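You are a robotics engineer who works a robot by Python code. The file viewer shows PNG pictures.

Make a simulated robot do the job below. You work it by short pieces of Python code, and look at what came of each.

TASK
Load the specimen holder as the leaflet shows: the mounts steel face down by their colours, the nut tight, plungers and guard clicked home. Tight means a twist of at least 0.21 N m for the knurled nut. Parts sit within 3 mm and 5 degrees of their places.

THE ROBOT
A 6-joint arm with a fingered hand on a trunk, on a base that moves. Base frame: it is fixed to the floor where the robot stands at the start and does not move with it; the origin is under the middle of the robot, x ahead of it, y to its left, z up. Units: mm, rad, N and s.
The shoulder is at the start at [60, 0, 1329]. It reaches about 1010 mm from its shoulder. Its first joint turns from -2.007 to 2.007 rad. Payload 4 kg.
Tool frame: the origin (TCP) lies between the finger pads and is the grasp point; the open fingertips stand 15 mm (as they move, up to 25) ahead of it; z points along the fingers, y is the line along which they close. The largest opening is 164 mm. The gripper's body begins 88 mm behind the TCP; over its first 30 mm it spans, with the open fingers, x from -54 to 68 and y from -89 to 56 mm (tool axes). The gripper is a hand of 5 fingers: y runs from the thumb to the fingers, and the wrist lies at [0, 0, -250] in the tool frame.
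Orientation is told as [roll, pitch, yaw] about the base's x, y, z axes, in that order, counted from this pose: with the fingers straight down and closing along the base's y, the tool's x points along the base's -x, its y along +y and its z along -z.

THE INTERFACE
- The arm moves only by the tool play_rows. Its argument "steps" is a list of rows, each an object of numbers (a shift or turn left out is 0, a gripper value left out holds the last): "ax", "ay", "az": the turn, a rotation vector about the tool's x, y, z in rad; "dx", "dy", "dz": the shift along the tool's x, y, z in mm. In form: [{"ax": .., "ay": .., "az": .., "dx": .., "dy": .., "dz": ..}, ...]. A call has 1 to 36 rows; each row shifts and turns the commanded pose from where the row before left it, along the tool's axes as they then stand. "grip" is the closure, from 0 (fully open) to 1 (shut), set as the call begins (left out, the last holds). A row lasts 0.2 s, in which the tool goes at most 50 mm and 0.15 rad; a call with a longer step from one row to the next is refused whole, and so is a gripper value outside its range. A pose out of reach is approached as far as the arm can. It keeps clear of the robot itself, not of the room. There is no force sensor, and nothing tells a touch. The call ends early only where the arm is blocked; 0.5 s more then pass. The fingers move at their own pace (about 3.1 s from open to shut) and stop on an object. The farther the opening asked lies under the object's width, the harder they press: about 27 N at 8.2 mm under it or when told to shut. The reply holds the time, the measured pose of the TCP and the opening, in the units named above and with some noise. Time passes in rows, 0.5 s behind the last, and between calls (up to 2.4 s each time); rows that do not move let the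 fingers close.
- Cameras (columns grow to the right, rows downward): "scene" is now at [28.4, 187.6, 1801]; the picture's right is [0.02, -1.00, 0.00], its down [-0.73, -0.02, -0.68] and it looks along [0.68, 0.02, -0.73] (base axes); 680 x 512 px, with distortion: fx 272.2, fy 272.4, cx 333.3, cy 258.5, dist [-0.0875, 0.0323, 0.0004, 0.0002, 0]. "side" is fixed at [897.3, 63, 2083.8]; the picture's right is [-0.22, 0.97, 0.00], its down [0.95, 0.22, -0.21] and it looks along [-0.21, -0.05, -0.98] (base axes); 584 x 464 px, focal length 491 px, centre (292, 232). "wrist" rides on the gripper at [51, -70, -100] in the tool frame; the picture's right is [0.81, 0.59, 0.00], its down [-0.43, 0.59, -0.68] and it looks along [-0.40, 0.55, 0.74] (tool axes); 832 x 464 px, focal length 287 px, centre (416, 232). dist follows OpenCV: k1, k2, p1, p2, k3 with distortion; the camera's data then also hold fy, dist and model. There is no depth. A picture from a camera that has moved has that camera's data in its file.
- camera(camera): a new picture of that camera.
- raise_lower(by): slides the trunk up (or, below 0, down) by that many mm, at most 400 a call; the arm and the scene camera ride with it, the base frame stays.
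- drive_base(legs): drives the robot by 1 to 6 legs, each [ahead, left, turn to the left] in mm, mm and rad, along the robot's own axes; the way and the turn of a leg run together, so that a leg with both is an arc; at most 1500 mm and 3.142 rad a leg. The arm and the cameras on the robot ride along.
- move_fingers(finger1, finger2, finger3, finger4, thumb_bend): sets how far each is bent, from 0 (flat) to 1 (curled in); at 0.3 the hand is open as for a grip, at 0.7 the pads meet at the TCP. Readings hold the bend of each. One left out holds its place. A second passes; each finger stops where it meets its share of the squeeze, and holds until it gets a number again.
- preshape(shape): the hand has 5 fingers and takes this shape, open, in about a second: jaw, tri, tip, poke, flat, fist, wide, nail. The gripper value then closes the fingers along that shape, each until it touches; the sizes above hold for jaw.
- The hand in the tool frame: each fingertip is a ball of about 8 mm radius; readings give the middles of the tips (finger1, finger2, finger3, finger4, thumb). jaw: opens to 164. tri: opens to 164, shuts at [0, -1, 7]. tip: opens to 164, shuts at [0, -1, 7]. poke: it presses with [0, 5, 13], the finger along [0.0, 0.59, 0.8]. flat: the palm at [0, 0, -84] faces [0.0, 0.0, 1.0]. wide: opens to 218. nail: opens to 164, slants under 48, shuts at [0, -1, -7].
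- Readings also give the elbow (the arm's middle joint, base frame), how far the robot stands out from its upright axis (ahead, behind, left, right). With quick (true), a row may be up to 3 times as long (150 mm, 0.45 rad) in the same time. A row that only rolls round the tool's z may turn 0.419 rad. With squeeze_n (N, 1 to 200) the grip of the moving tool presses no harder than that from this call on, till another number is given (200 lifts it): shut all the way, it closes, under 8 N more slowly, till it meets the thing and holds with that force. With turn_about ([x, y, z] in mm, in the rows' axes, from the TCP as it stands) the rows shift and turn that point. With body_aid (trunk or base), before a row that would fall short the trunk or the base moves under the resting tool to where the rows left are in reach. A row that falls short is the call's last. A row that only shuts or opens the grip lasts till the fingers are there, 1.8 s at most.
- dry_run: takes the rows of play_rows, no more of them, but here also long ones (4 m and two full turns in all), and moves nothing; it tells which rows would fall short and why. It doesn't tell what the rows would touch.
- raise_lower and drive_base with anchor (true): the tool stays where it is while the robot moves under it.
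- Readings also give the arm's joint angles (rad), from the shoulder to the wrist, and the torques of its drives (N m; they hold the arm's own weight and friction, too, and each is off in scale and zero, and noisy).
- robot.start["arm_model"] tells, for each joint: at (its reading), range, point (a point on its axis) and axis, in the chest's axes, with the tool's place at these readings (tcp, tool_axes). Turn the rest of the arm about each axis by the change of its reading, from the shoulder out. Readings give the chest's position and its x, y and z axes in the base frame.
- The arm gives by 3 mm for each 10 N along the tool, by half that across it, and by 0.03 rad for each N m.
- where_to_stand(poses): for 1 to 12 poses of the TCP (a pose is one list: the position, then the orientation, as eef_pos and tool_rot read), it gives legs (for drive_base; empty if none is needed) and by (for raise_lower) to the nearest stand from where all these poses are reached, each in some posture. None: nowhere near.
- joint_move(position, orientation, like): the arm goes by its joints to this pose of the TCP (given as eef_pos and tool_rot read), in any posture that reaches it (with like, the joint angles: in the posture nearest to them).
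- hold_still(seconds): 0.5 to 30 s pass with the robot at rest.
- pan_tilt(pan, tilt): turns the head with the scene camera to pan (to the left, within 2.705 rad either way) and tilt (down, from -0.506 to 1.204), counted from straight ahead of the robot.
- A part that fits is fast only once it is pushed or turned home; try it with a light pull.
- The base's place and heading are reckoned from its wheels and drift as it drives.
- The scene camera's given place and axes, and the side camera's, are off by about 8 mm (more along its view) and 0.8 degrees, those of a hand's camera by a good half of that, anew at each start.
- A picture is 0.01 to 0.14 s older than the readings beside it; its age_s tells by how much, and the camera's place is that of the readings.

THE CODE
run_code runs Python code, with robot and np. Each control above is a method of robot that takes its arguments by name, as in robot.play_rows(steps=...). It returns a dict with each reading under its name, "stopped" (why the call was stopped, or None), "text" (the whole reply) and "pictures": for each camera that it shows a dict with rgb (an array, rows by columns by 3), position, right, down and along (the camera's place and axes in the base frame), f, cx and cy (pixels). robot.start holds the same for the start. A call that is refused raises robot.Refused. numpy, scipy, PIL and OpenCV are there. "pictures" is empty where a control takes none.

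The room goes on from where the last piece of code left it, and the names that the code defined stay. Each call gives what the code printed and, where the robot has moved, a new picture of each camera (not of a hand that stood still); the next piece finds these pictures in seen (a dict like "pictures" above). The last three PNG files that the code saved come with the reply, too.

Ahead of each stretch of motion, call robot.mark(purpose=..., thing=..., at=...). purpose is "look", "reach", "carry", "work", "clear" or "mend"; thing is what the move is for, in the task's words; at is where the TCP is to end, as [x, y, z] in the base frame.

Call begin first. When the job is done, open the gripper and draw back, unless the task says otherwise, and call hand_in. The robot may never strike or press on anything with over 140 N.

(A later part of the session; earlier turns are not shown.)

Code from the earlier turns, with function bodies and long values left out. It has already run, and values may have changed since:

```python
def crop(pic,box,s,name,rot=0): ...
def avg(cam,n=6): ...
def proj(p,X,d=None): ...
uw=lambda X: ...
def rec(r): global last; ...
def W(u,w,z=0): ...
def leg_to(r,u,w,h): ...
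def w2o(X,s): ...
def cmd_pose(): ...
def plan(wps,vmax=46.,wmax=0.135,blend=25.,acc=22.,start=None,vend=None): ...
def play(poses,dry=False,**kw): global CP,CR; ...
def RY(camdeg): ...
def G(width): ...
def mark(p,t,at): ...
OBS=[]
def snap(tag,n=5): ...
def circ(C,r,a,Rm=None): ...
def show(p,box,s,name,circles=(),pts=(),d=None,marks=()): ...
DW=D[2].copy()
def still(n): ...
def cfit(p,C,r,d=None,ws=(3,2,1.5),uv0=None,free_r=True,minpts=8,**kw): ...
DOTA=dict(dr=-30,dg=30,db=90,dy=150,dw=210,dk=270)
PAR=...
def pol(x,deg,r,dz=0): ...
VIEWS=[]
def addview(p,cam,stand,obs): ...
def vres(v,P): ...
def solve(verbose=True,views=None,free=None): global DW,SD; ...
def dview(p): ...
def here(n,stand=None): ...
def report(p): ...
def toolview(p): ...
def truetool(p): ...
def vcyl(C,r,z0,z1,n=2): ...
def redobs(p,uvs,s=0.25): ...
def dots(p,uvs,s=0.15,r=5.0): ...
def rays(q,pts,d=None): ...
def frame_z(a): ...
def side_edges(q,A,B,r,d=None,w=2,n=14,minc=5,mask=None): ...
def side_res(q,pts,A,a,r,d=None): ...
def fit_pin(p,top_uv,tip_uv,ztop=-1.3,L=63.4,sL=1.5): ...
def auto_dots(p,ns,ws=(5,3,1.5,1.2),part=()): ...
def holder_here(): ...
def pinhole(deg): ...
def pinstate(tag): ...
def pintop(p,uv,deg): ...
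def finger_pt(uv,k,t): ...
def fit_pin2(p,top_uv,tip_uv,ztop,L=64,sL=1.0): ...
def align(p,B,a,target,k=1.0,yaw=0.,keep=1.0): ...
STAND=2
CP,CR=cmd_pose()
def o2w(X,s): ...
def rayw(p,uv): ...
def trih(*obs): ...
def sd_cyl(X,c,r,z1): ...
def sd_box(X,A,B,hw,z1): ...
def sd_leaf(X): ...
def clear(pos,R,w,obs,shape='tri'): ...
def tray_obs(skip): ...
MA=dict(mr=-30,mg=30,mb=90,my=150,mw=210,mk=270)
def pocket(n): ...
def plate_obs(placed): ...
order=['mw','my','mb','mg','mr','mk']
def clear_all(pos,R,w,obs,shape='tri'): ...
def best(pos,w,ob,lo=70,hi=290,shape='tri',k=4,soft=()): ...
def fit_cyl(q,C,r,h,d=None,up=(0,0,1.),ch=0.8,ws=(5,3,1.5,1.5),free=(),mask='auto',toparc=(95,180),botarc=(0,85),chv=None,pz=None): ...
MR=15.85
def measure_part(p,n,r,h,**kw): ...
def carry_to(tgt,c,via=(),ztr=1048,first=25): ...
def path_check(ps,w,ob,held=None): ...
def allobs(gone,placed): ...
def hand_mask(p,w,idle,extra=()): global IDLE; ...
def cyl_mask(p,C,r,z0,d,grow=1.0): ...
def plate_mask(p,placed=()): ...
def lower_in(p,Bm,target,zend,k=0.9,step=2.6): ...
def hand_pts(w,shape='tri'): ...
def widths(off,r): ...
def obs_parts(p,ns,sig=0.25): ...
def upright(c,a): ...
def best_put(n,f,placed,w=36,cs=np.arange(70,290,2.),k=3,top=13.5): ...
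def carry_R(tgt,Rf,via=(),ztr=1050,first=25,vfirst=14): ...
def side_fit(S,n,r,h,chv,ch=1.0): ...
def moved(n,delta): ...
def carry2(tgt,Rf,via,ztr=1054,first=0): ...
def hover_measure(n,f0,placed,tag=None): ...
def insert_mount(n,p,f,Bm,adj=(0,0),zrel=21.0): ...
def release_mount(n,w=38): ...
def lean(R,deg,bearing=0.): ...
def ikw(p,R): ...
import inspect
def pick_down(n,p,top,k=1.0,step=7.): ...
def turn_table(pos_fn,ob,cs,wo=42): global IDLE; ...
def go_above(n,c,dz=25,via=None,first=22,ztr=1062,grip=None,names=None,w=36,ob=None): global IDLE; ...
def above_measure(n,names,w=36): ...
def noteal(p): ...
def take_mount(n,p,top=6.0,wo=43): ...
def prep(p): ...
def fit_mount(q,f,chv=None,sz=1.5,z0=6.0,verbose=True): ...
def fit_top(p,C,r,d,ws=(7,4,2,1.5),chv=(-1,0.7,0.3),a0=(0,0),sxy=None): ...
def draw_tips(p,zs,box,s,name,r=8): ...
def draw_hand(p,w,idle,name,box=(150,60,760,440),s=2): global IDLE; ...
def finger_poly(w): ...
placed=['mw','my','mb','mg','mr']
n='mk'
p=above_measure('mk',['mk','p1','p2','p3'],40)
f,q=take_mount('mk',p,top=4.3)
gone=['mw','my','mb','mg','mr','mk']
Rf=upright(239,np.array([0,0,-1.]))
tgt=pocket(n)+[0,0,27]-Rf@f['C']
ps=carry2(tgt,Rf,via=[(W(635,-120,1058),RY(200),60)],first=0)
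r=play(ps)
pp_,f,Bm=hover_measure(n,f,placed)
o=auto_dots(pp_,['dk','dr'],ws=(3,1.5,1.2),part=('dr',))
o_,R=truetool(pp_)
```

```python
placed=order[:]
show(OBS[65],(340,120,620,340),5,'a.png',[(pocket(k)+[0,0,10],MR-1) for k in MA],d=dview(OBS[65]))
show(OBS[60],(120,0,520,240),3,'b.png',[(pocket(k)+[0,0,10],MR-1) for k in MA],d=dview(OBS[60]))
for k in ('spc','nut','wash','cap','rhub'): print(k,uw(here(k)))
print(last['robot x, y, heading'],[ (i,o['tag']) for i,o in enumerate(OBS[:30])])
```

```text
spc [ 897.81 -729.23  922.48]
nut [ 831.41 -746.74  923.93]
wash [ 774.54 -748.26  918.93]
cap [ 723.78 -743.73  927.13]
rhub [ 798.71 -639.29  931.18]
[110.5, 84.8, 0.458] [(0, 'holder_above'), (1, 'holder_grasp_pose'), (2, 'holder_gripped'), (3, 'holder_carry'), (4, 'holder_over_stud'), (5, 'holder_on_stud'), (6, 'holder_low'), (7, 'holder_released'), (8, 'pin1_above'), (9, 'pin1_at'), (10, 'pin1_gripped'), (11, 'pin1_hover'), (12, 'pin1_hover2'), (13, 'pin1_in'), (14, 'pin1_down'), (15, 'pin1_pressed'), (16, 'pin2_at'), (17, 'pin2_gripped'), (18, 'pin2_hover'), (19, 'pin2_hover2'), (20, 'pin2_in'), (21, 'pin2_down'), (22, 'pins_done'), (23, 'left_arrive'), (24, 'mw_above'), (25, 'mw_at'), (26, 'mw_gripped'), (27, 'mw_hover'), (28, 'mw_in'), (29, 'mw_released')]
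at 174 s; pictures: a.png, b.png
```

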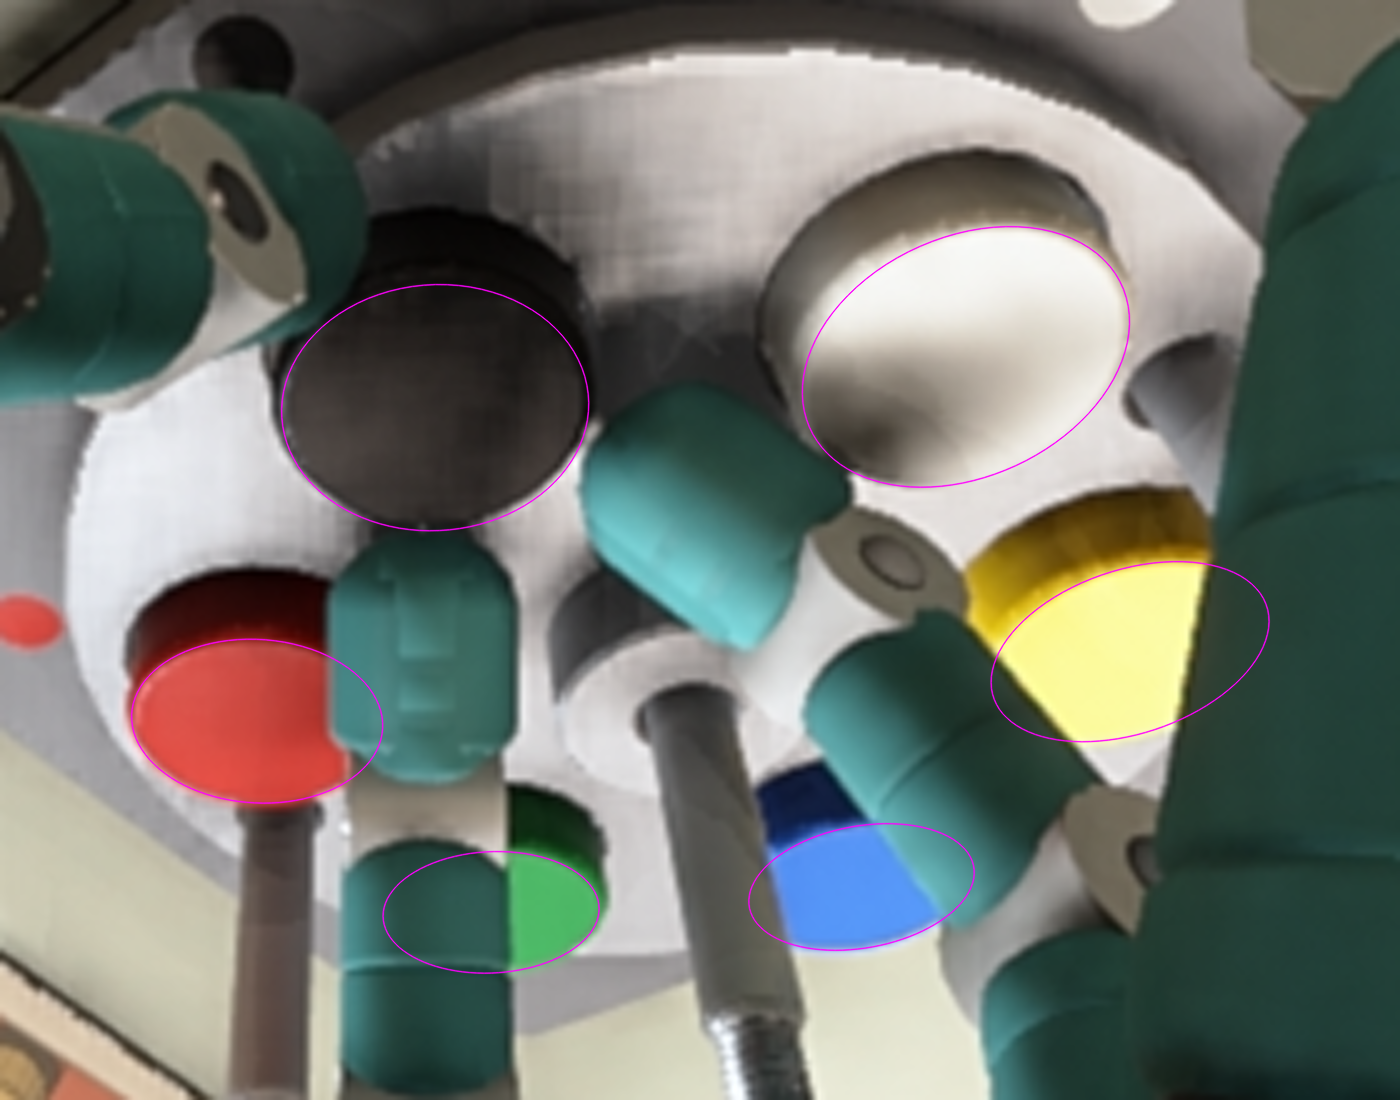

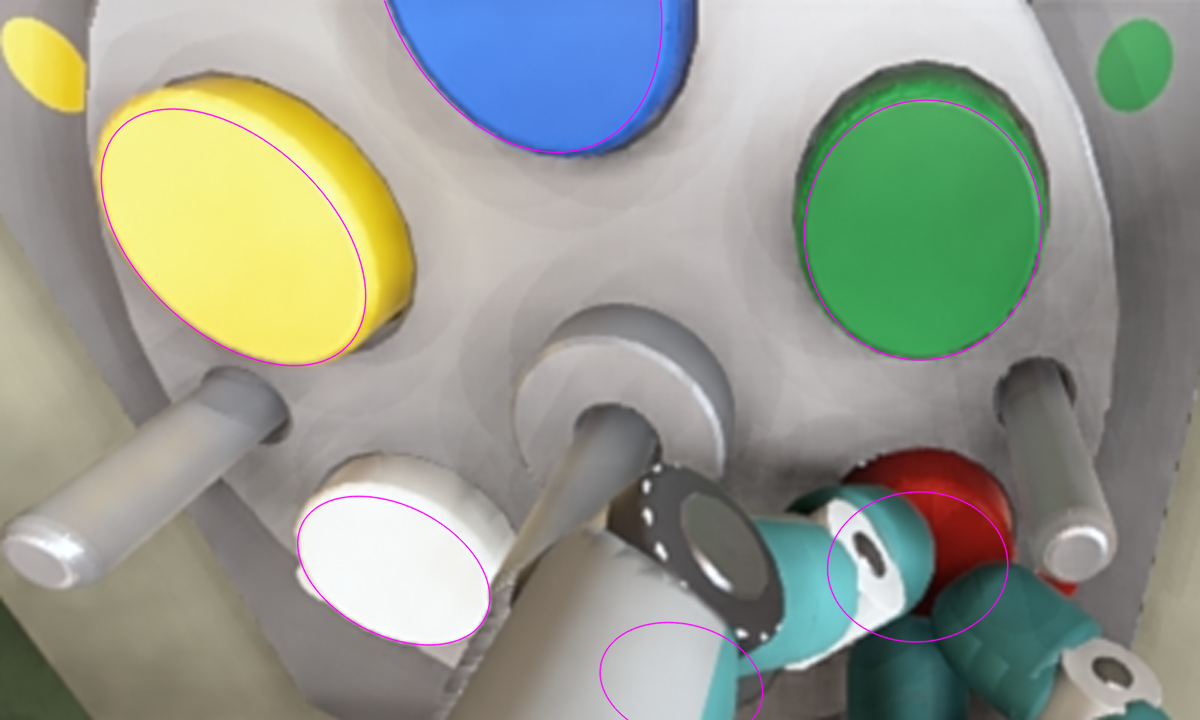

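```python
IDLE=0.1
up=plan([(CP+[0,0,22],CR)],vmax=16,acc=9,vend=40)
tgt=W(640,-330,1085)
ps=up+plan([(np.r_[CP[:2],1062],CR,20),(tgt,RY(215))],start=up[-1],vend=22)
path_check(ps,35,plate_obs(placed))
mark('clear','black mount',tgt)
r=play(ps)
leg=leg_to(last,138,-565,0.456);print(leg)
mark('reach','spacer',here('spc')+[0,0,3])
r=rec(robot.drive_base(legs=[leg]));print(r['text'][:600])
STAND+=1;PAR['s%d'%STAND]=PAR['s%d'%(STAND-1)].copy()
r=rec(robot.preshape(shape='jaw'));SHAPE='jaw'
CP,CR=cmd_pose();print(CP,uw(CP),CR,last['robot x, y, heading'],uw(np.r_[last['robot x, y, heading'][:2],0]));print({k:PAR[k] for k in ('s0','s1','s2') if k in PAR})
```

```text
10 rows; least clearances [('mk', (1.0, 1)), ('mw', (3.5, 1)), ('mr', (5.2, 1)), ('hub', (8.3, 1)), ('stud', (15.1, 1)), ('hA', (18.5, 1))]
t 176.3 cmd [ 720.05   -5.19 1085.  ] err [ 1.05 -0.11 -1.2 ] rot err mrad [-1.41  2.83  0.53] w 34.5
[8.068959057430222, -590.7519852745761, -0.0020000000000000018]
time_s: 179.8
eef_pos: [986.9, -549.6, 1084.5]
tool_rot: [-0.001, 0.003, 0.124]
grip_width: 34.5
shape: tri
bend: [0.0, 0.62, 0.62, 0.1, 0.62]
fingertips: [[111.7, -35.6, -11.1], [15.0, 20.2, 6.2], [-14.6, 19.2, 7.1], [-107.6, -34.7, -5.3], [0.0, -25.9, 7.5]]
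joint angles: [0.672, 0.541, 0.0, 1.655, -0.002, 0.946, -1.92]
joint torques: [2.1, -19.99, 0.93, -9.77, 0.01, 0.08, 0.0]
elbow: [645.2, -470.8, 1541.9]
trunk travel left (down, up): [-787.0, 203.0]
robot x, y, heading: [381.5, -449.5, 0.45]
stands out: [607.0, 349.0, 308.0, 433.0]
chest position: [383.4, -448.9, 1259.4]
chest axes: [[0.9
[ 986.59 -550.93 1084.33] [ 631.17 -937.29 1084.33] [[-0.99 -0.13 -0.  ]
 [-0.13  0.99 -0.  ]
 [ 0.   -0.   -1.  ]] [381.6, -449.5, 0.45] [ 137.3  -573.43    0.  ]
{'s1': array([1.55, 3.11, 0.01]), 's2': array([-1.58,  3.47,  0.01])}
at 181 s; pictures: scene, wrist, side
```

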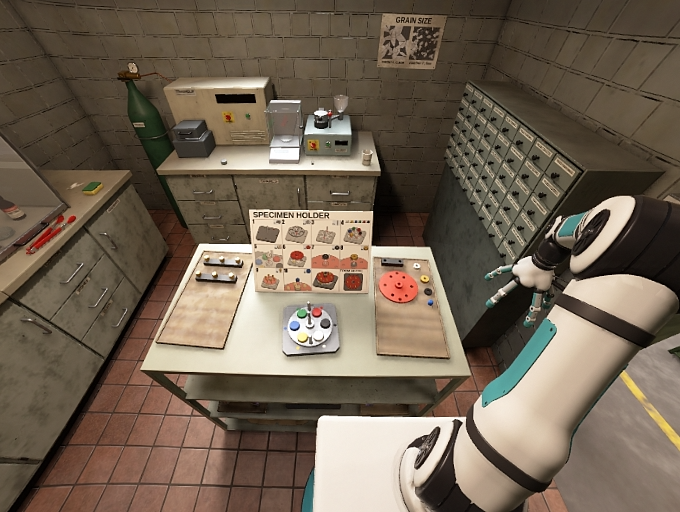

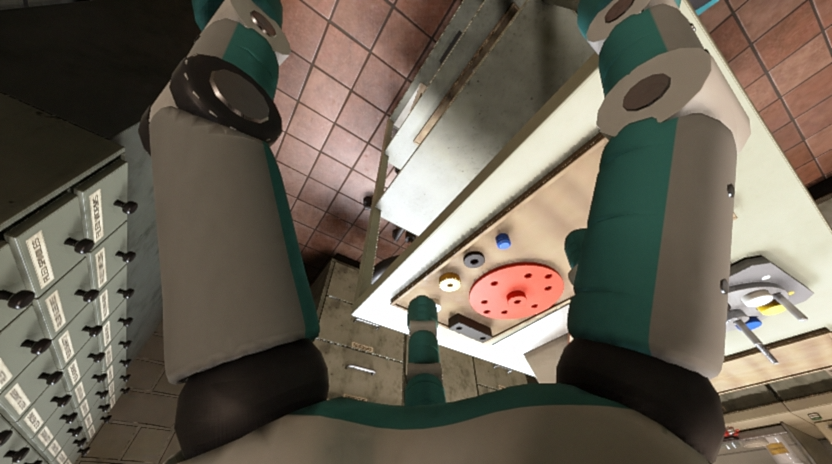

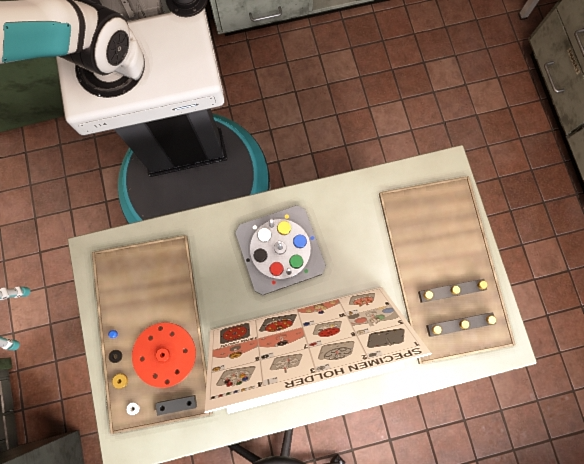

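```python
print([(v['cam'],v['stand'],list(v['obs'])) for v in VIEWS if v['cam']!='DW'])
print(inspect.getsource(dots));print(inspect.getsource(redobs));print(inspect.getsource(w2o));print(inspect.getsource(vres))
ps_=avg('scene',6);ps_['stand']=STAND
cam=[v['cam'] for v in VIEWS if v['cam']!='DW' and v['stand']][0];print(cam)
show(ps_,(270,240,460,370),6,'a.png',marks=[here(k) for k in list(DOTA)+['spc','nut','wash','cap','rhub','stud']],d=PAR[cam])
p=snap('right_arrive');show(p,(400,210,600,350),6,'b.png',marks=[here(k) for k in ['spc','nut','wash','cap','rhub','rh1','rh2']+['rp%d'%i for i in range(6)]])
```

```text
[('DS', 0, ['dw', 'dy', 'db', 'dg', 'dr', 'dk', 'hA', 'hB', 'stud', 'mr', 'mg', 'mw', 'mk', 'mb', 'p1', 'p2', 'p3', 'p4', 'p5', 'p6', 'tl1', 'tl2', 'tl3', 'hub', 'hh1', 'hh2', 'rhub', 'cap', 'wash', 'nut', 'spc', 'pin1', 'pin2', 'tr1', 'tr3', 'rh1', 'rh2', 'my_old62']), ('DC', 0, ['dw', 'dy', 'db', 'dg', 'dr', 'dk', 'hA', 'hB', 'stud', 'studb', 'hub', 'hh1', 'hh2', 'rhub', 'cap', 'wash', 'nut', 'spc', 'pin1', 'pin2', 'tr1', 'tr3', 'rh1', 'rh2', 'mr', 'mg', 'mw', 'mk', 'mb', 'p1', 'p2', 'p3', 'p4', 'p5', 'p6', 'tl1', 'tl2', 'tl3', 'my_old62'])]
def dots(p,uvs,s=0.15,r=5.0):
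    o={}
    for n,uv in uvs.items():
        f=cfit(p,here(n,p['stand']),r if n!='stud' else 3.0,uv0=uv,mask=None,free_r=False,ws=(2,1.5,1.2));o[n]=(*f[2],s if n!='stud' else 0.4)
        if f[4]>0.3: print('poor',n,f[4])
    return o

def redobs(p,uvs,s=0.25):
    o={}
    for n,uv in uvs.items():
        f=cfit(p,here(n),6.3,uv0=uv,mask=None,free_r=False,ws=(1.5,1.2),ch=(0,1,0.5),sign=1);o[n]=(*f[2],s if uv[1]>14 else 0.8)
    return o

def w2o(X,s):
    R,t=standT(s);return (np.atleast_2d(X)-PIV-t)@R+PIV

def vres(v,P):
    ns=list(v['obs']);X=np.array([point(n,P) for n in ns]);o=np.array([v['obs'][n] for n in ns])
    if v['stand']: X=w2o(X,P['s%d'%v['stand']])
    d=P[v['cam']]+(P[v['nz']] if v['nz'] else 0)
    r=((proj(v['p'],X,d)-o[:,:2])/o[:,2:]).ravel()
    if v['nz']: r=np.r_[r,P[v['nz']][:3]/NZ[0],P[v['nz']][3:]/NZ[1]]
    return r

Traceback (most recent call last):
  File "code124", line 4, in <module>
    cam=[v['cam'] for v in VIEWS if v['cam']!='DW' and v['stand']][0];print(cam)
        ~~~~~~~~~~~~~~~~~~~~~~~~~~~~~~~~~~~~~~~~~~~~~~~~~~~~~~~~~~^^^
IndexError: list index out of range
at 181 s; pictures: none, as the robot has not moved
```

```python
show(ps_,(270,240,460,370),6,'a.png',marks=[here(k) for k in list(DOTA)+['spc','nut','wash','cap','rhub','stud']],d=PAR['DC'])
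p=snap('right_arrive');show(p,(400,210,600,350),6,'b.png',marks=[here(k) for k in ['spc','nut','wash','cap','rhub','rh1','rh2']+['rp%d'%i for i in range(6)]])
crop(ps_,(245,205,380,298),9,'c.png')
print(PAR['red0'],PAR['dims'],[ (v['p'].get('tag'),[k for k in v['obs'] if k in('spc','nut','wash','cap','rhub','rh1','rp0')]) for v in VIEWS if any(k in v['obs'] for k in ('spc','nut','wash','cap','rhub','rh1','rp0'))])
```

```text
right_arrive 66 cam in cmd [  49.01  -70.21 -100.33] rot [-1.92 -3.07 -0.19]
[1000.98 -204.24  919.27    0.41] [82.01 60.93 49.95 91.39 14.13 11.91] [(None, ['rhub', 'cap', 'wash', 'nut', 'spc', 'rh1']), (None, ['rhub', 'cap', 'wash', 'nut', 'spc', 'rh1']), (None, ['rhub', 'rh1', 'cap', 'wash', 'nut', 'spc', 'rp0']), ('holder_above', ['rh1', 'spc', 'nut', 'wash', 'rp0']), ('holder_carry', ['nut', 'wash', 'spc', 'cap']), ('holder_over_stud', ['rp0', 'rh1', 'spc', 'nut']), ('pin1_above', ['rp0', 'spc']), ('pin1_at', ['rp0', 'spc']), ('pin2_at', ['spc'])]
at 181 s; pictures: a.png, b.png, c.png
```

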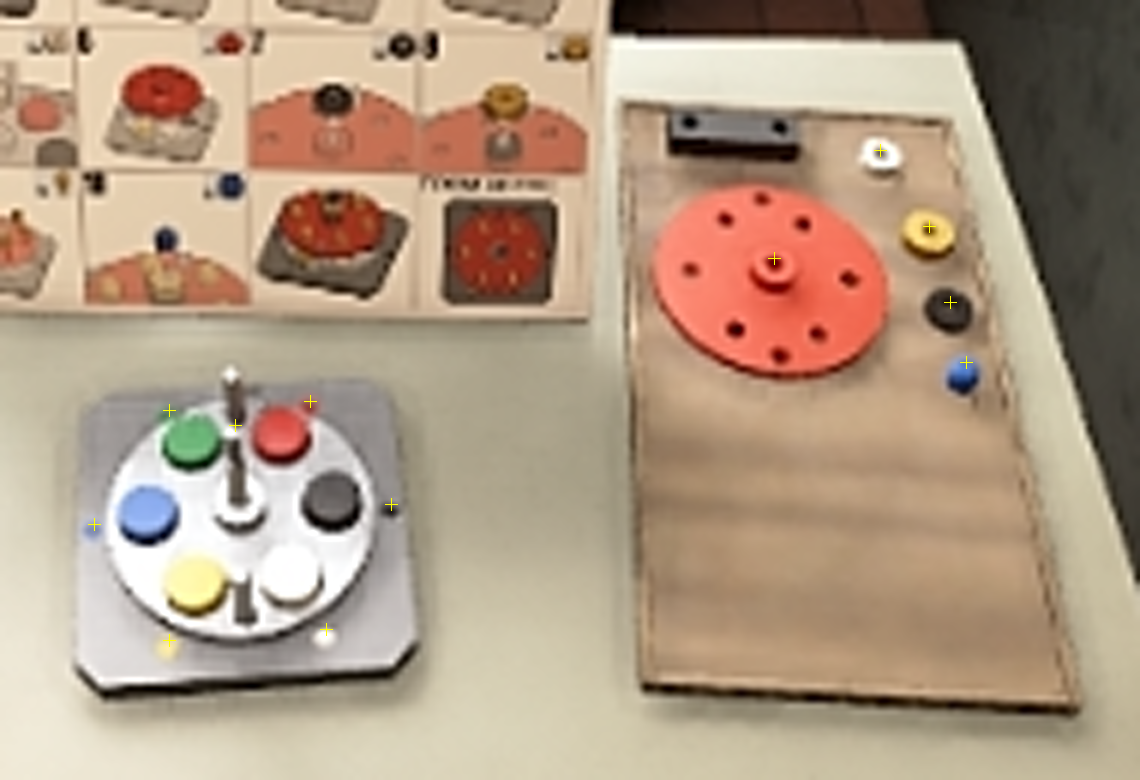

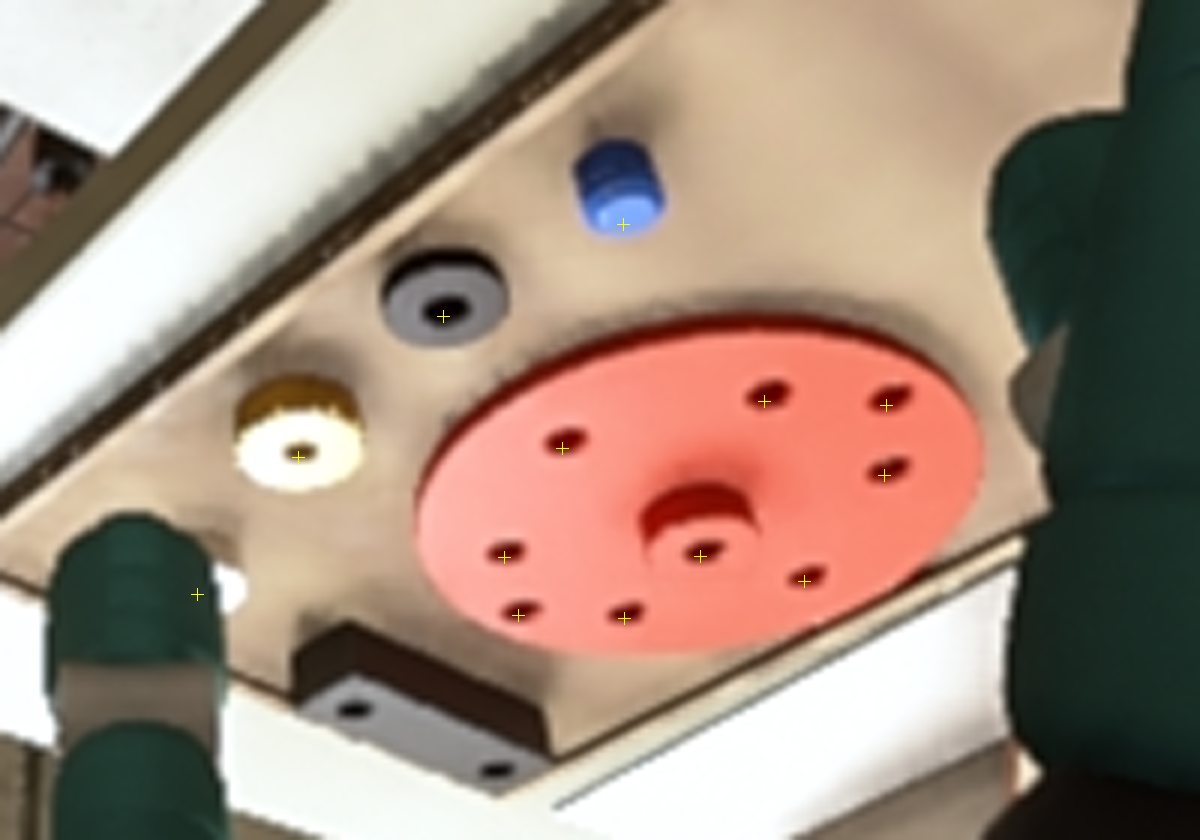

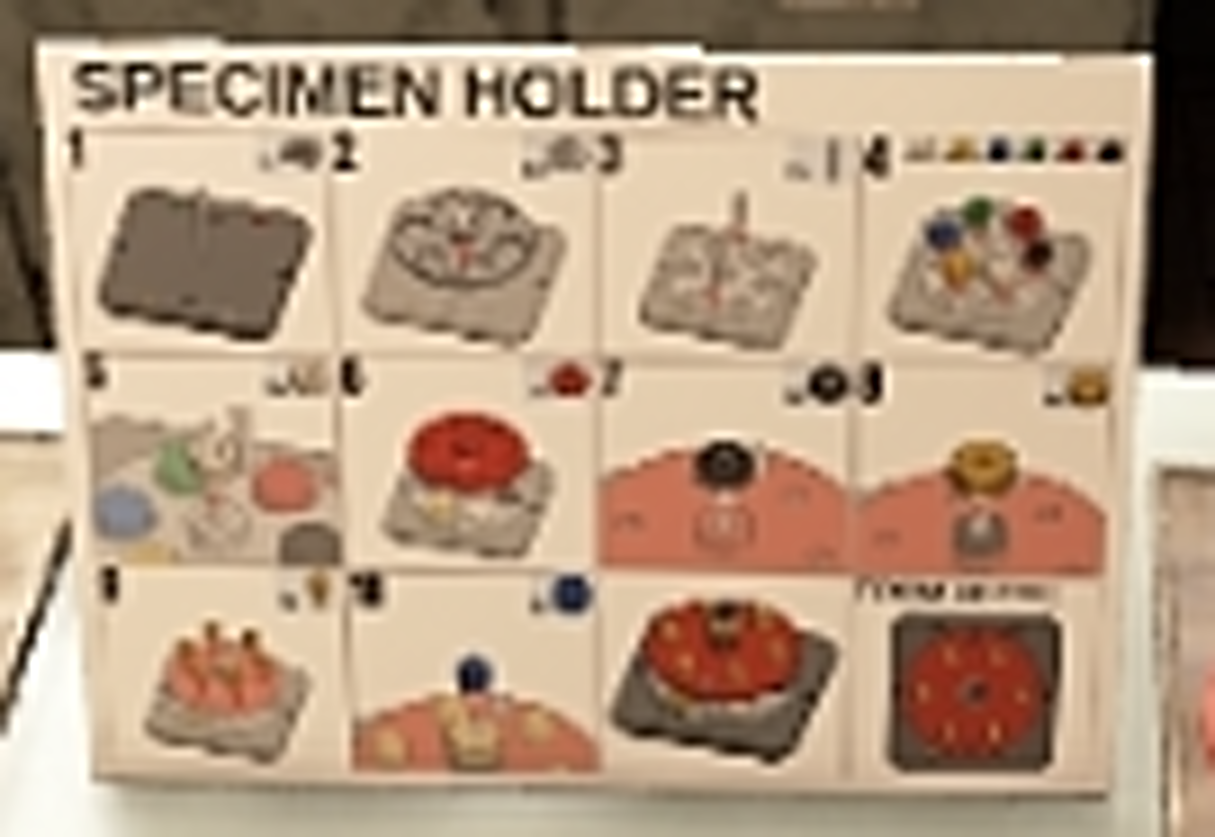

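```python
T=lambda x,y,b=(400,210),s=6:(b[0]+(x+.5)/s,b[1]+(y+.5)/s)
cand=[T(566,440),T(769,393),T(890,398),T(888,469),T(806,576),T(626,613),T(521,610),T(506,552)]
names=['rh1','rh2']+['rp%d'%i for i in range(6)];uvs={}
for uv in cand:
    k=min(names,key=lambda k:np.linalg.norm(proj(p,here(k),DW)[0]-uv));uvs[k]=uv
o={k:(*uv,0.3) for k,uv in uvs.items()}
o.update({'rhub':(*T(704,550),0.4),'nut':(*T(300,452),0.4),'wash':(*T(446,310),0.4),'cap':(*T(623,214),0.6)})
addview(p,'DW',STAND,o)
T2_=lambda x,y:T(x,y,(270,240),6)
addview(ps_,'DC',STAND,{'dw':(*T2_(324,637),0.4),'dy':(*T2_(168,646),0.4),'db':(*T2_(93,530),0.4),'dk':(*T2_(391,510),0.4),'dr':(*T2_(310,405),0.5),'dg':(*T2_(169,414),0.5),'spc':(*T2_(881,154),0.5),'nut':(*T2_(928,230),0.5),'wash':(*T2_(949,308),0.5),'rh1':(*T2_(779,355),0.4),'rh2':(*T2_(762,199),0.4)})
solve();report(p);report(ps_);print(PAR['s3'],SD['s3'])
for k in ('spc','nut','wash','cap','rhub','studb'): print(k,uw(here(k)),SD.get(k))
for i in (8,9,16): print(OBS[i]['tag'],proj(OBS[i],here('spc',OBS[i]['stand']),DW))
uv=proj(OBS[9],here('spc',1),DW)[0].astype(int);crop(OBS[9],(max(uv[0]-60,0),max(uv[1]-60,0),uv[0]+60,uv[1]+60),7,'a.png')
uv=proj(OBS[0],here('spc',1),DW)[0].astype(int);crop(OBS[0],(max(uv[0]-60,0),max(uv[1]-60,0),uv[0]+60,uv[1]+60),7,'b.png')
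```

```text
rms 0.5584593272269445 it 7 DW [-3.78  2.45  1.88] [-5.9  -2.54  2.47] sd [0.25 2.28 2.45] cam [  44.96  -69.81 -101.33]
dims [82.02 60.94 49.96 91.39 14.14 11.92]
right_arrive {'rp4': (-0.1, 0.2), 'rp3': (-0.2, 0.2), 'rh1': (-0.0, 0.0), 'rp2': (0.0, 0.0), 'rp1': (0.2, -0.1), 'rp0': (0.1, -0.1), 'rh2': (-0.1, -0.0), 'rp5': (0.0, -0.1), 'rhub': (-0.1, 0.0), 'nut': (0.0, -0.2), 'wash': (0.0, -0.1), 'cap': (0.5, 0.1)} (array([ 0.39,  0.12, -0.05]), array([0.12, 0.97, 0.23]))
None {'dw': (0.1, -0.3), 'dy': (0.0, 0.0), 'db': (-0.0, -0.1), 'dk': (-0.1, 0.0), 'dr': (-0.1, 0.2), 'dg': (-0.2, 0.2), 'spc': (-0.1, -0.1), 'nut': (0.2, -0.0), 'wash': (0.2, -0.3), 'rh1': (0.2, 0.0), 'rh2': (-0.0, 0.1)} 
[1.27 4.29 0.  ] [0.97 1.21 0.  ]
spc [ 895.14 -729.64  922.23] [1.29 1.73 3.38]
nut [ 828.74 -747.09  923.77] [1.32 1.64 3.37]
wash [ 771.86 -748.6   918.8 ] [1.3  1.56 3.38]
cap [ 721.23 -744.35  926.66] [1.29 1.49 3.39]
rhub [ 796.02 -639.68  930.95] None
studb [ 623.3  -319.16  919.4 ] None
pin1_above [[319.39 100.61]]
pin1_at [[304.26 113.66]]
pin2_at [[174.78  60.73]]
at 181 s; pictures: a.png, b.png
```

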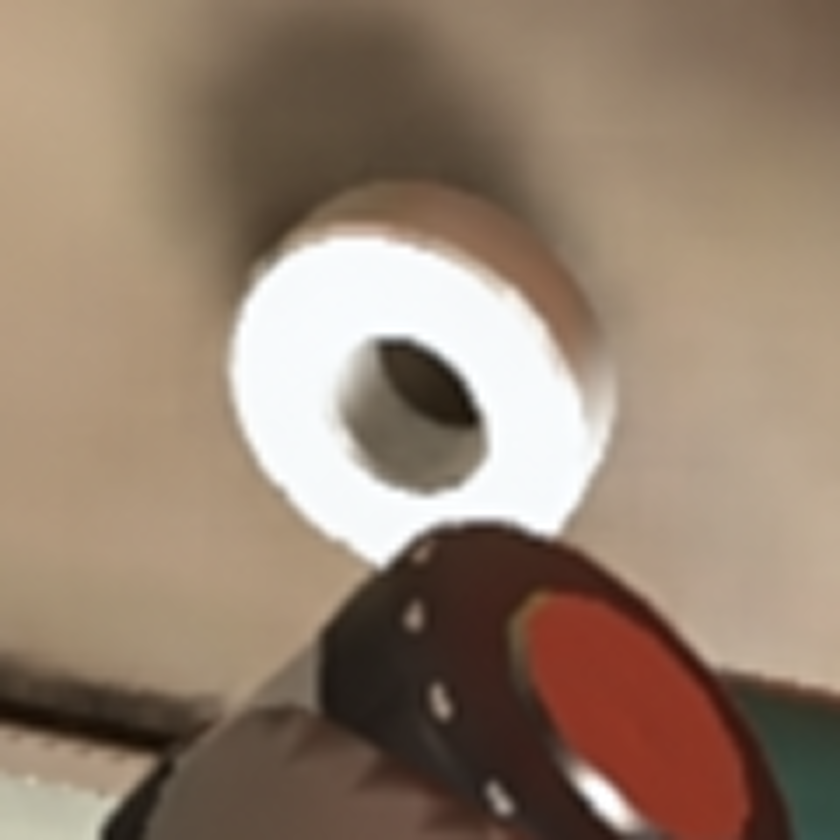

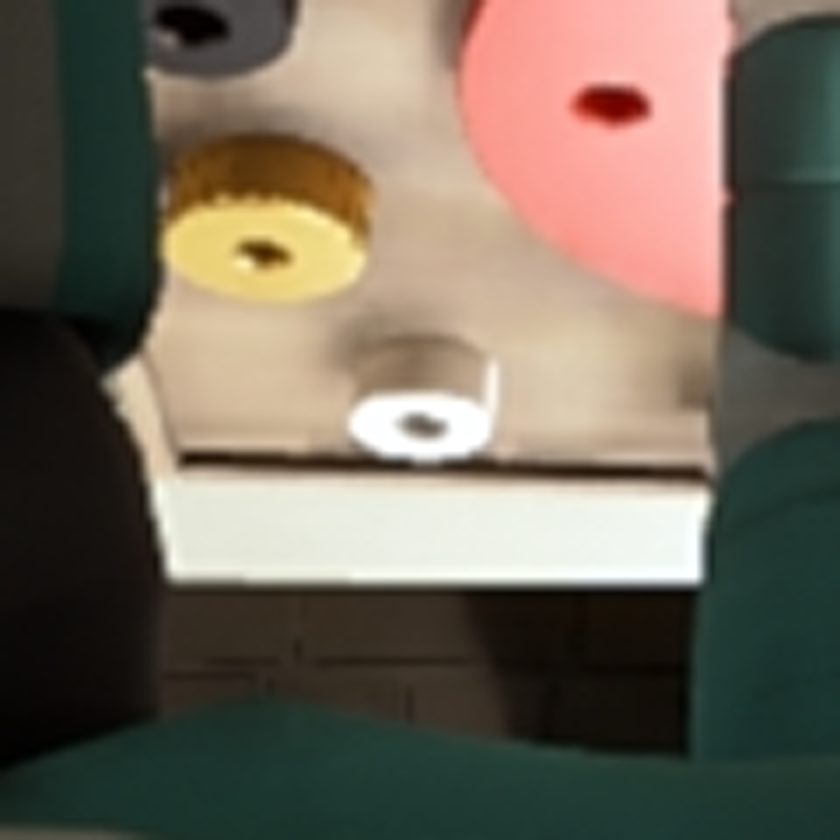

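```python
S=here('spc');cs_=203
ps=plan([(np.r_[S[:2],1005],RY(cs_),60),(S+[0,0,27],RY(cs_))],vend=12)
print(len(ps),clear_all(ps[-1][0],ps[-1][1],42,{'leaf':sd_leaf},'jaw'));play(ps,dry=True)
mark('reach','spacer',S+[0,0,5])
r=play(ps,grip=G(42),squeeze_n=27);print(r['bend'],r['fingertips'])
p=snap('spc_above');p['occ']=hand_mask(p,42,0.)
show(p,(340,100,530,270),5,'a.png',[(S,14.5),(S,5.6),(S-[0,0,12],14.5)])
```

```text
12 {'leaf': 137.6}
12 every row is in reach

t 184.2 cmd [1128.24 -246.42  949.23] err [ 2.06 -0.88  1.47] rot err mrad [-0.86  2.06  2.97] w 43.4
[0.6, 0.6, 0.6, 0.6, 0.59] [[27.3, -9.3, 6.4], [16.6, 23.2, 5.5], [-17.2, 23.8, 6.1], [-27.9, -9.2, 7.6], [-0.3, -28.9, 6.5]]
spc_above 67 cam in cmd [  48.24  -69.48 -101.57] rot [ 0.17 -1.08 -3.37]
at 184 s; pictures: scene, wrist, side, a.png
```

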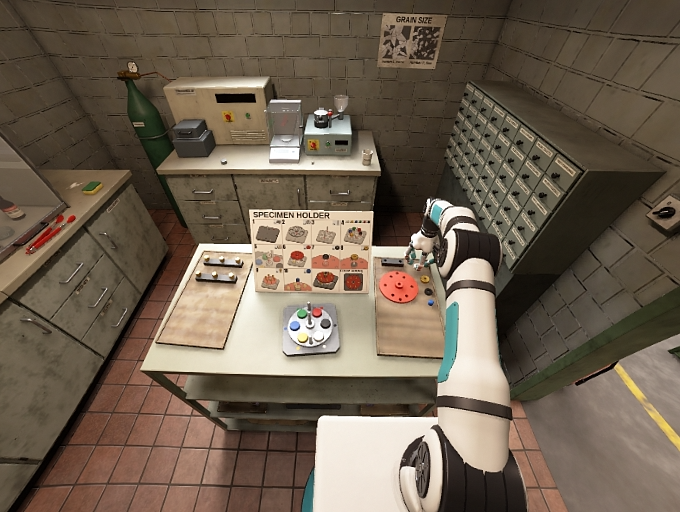

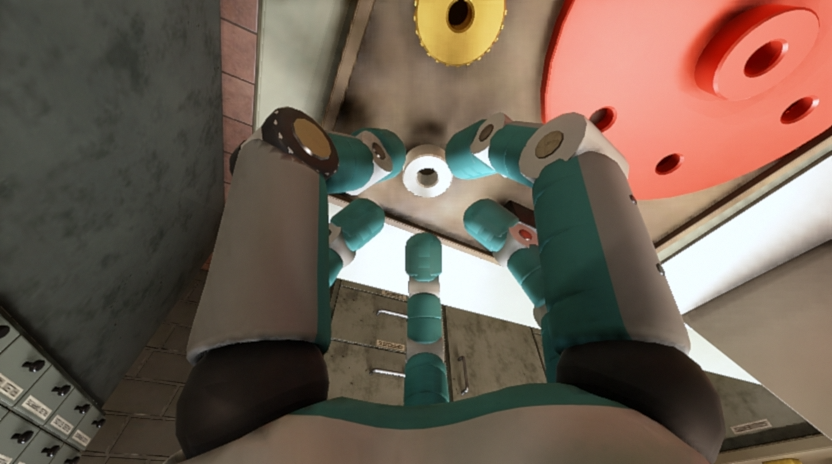

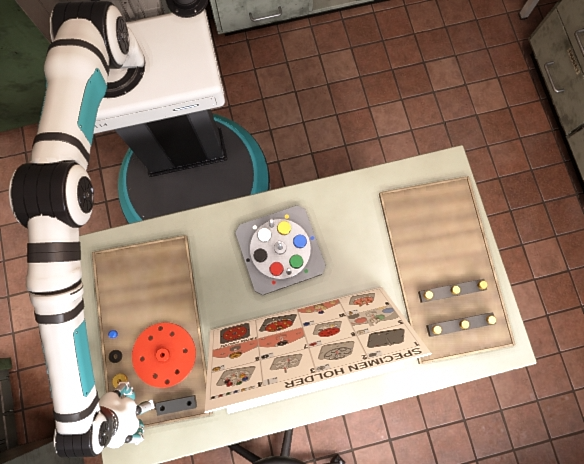

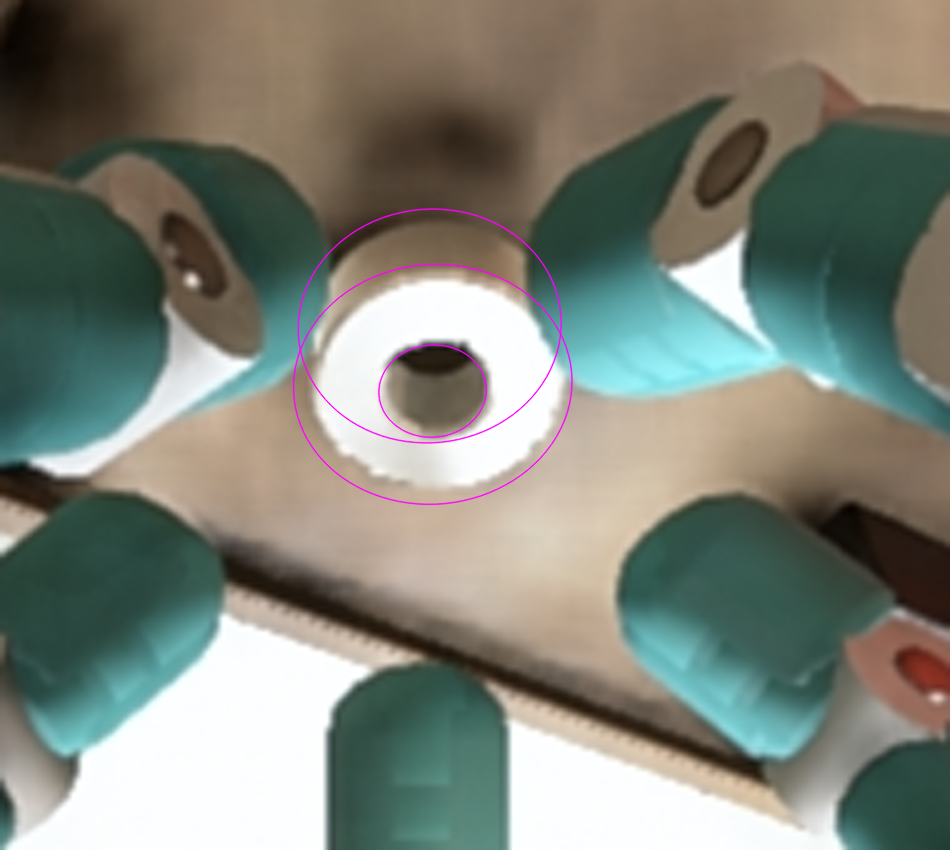

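```python
def red_auto(p,names=['rh1','rh2']+['rp%d'%i for i in range(6)]):
    o={}
    for k in names:
        X=here(k);uv=proj(p,circ(X,6.3,np.linspace(0,6.28,16)),DW).astype(int)
        if uv.min()<2 or uv[:,0].max()>829 or uv[:,1].max()>380 or p['occ'][uv[:,1],uv[:,0]].mean()>0.3: continue
        g=cfit(p,X,6.3,free_r=False,ws=(5,3,1.5,1.2),ch=(0,1,0.5),sign=1)
        if g and g[4]<0.4: o[k]=(*g[2],0.25)
    return o
o=red_auto(p);print(o)
g=cfit(p,S,5.5,ws=(3,2,1.5),ch=(.33,.33,.33),sign=1);print('bore',g[1],g[4]);o['spc']=(*g[2],0.25)
gn=cfit(p,here('nut'),17,ws=(5,3,2),ch=(-0.5,-0.5,1),sign=1,arc=(60,180));print('nut',gn[0]-here('nut'),gn[1],gn[4])
addview(p,'DW',STAND,o);solve(False);report(p)
o_,R=truetool(p);S=here('spc');print('true-cmd',o_-CP,'part - true',S-o_,S)
g=fit_cyl(p,S,13,12,d=dview(p),ch=0.6,free=('r','h'),ws=(3,2,1.5));print(g['C']-S,g['r'],g['h'],g['e'],g['n'])
show(p,(380,120,480,220),9,'a.png',g['circles'],g['E'],d=dview(p))
show(p,(380,0,832,220),3,'b.png',[(here(k),6.3) for k in o if k!='spc']+[(gn[0],gn[1]),(here('rhub'),15),(here('rhub'),6),(pol(np.r_[here('rhub')[:2],here('rh1')[2],0],0,0),76)],d=dview(p))
```

```text
{'rp1': (np.float64(799.1289235272134), np.float64(110.37644305378753), 0.25)}
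bore 5.474305903300945 0.27511734724977266
nut [-0.55 -0.28  0.  ] 16.031522269527056 0.32128303260152025
spc_above {'rp1': (-0.0, -0.0), 'spc': (0.0, 0.0)} (array([-0.29, -0.  ,  0.28]), array([-0.13, -0.17, -0.96]))
true-cmd [1.71 0.51 0.21] part - true [ -2.15  -0.69 -27.23] [1127.81 -246.6   922.22]
[-0.03  0.04  0.  ] 13.129719324247455 11.387607232334393 0.1744788843256126 [42, 19, 0]
at 184 s; pictures: a.png, b.png
```

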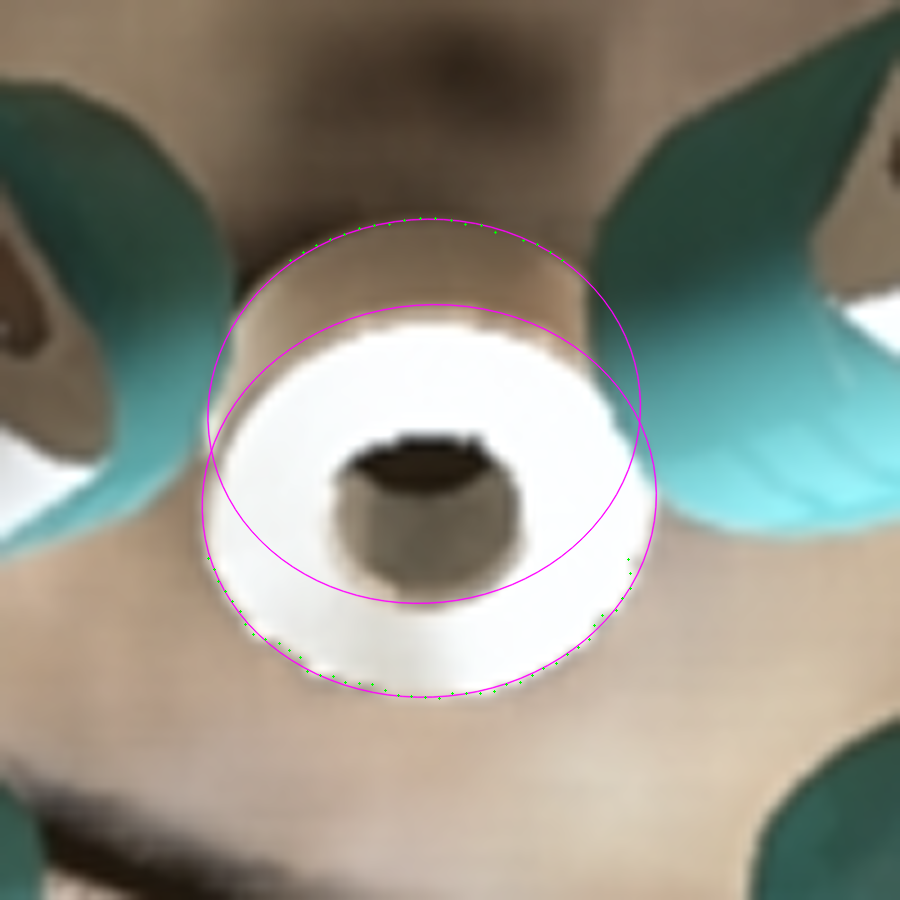

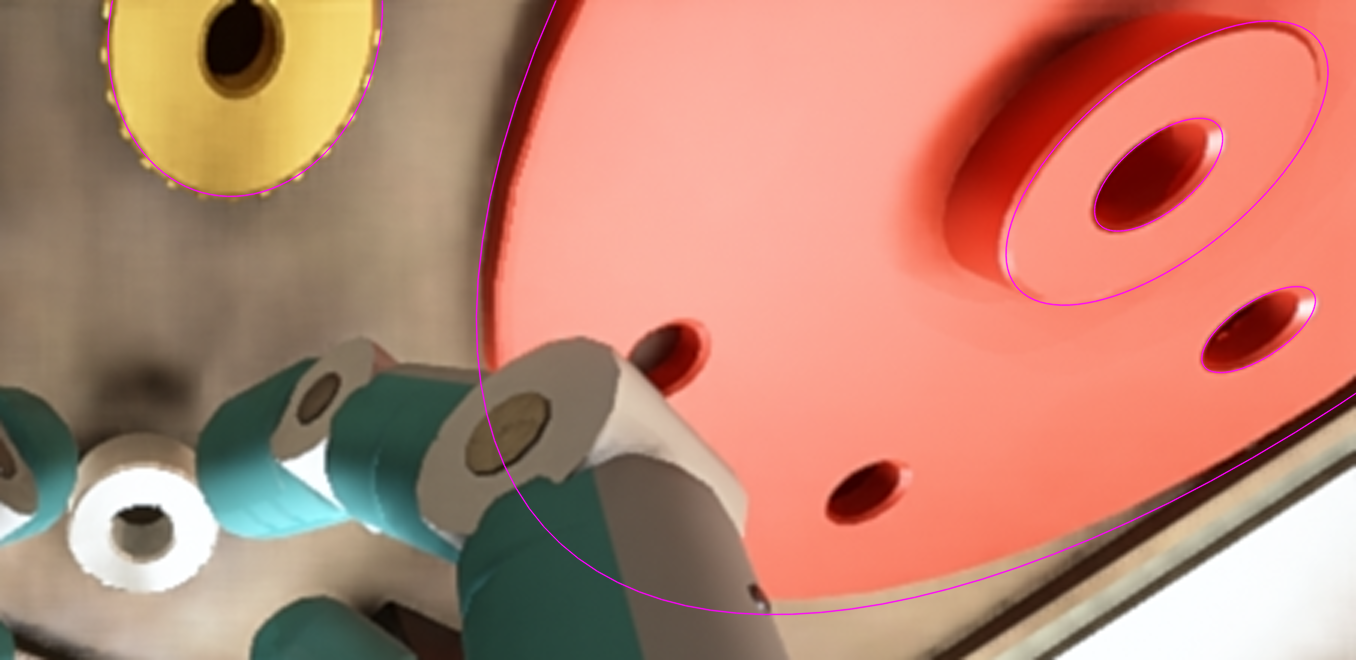

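```python
tq=np.array(last['joint torques']);e0=np.array(last['eef_pos'])-CP
ps=pick_down('spc',p,927.4-S[2],step=6.)
r=play(ps);print('torque',np.array(r['joint torques'])-tq,'err change',np.array(r['eef_pos'])-CP-e0)
r=play(still(1),grip=G(14));print(r['bend'],r['fingertips'],np.array(r['joint torques'])-tq)
mark('carry','spacer',np.r_[here('studb')[:2],961])
r=play(plan([(CP+[0,0,34],CR)],vmax=12,acc=5));print(r['bend'],r['fingertips'])
p=snap('spc_held');q=toolview(p);q['occ']=hand_mask(p,25,0)
g=cfit(q,[0,0,4.5],5.5,ws=(5,3,2,1.5),ch=(.33,.33,.33),sign=1,mask=None);print(g[0],g[1],g[4])
show(q,(370,140,490,260),8,'a.png',[(g[0],g[1]),(g[0],13),(g[0]+[0,0,11.5],13),(g[0]+[0,0,11.5],5.5)])
```

```text
t 185.5 cmd [1126.1  -247.11  927.19] err [ 0.5  -1.39  1.41] rot err mrad [-1.92  1.14  0.97] w 43.4
torque [-1.07  1.44  0.81  0.8   0.06 -0.07  0.07] err change [-1.55 -0.51 -0.06]
t 186.8 cmd [1126.1  -247.11  927.19] err [ 0.4  -0.69  0.31] rot err mrad [-1.86  2.13  2.97] w 26.1
[0.66, 0.66, 0.66, 0.66, 0.64] [[16.1, -6.0, 4.8], [11.4, 14.0, 4.8], [-10.3, 15.0, 5.2], [-16.3, -6.8, 4.5], [0.6, -17.1, 5.9]] [ 0.01 -0.08  0.74  0.3   0.16 -0.08  0.09]
t 188.5 cmd [1126.1  -247.11  961.19] err [ 0.7  -0.49  0.51] rot err mrad [-1.86  2.13  2.97] w 26.1
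[0.67, 0.66, 0.66, 0.66, 0.64] [[16.1, -6.0, 4.8], [10.7, 14.1, 4.8], [-10.3, 15.0, 5.2], [-16.9, -6.0, 4.7], [0.6, -16.9, 4.3]]
spc_held 68 cam in cmd [  49.4   -69.37 -100.61] rot [-0.1  -0.96 -2.54]
[-1.33  1.17  4.5 ] 5.455718912836582 0.20708765083679703
at 188 s; pictures: scene, wrist, side, a.png
```

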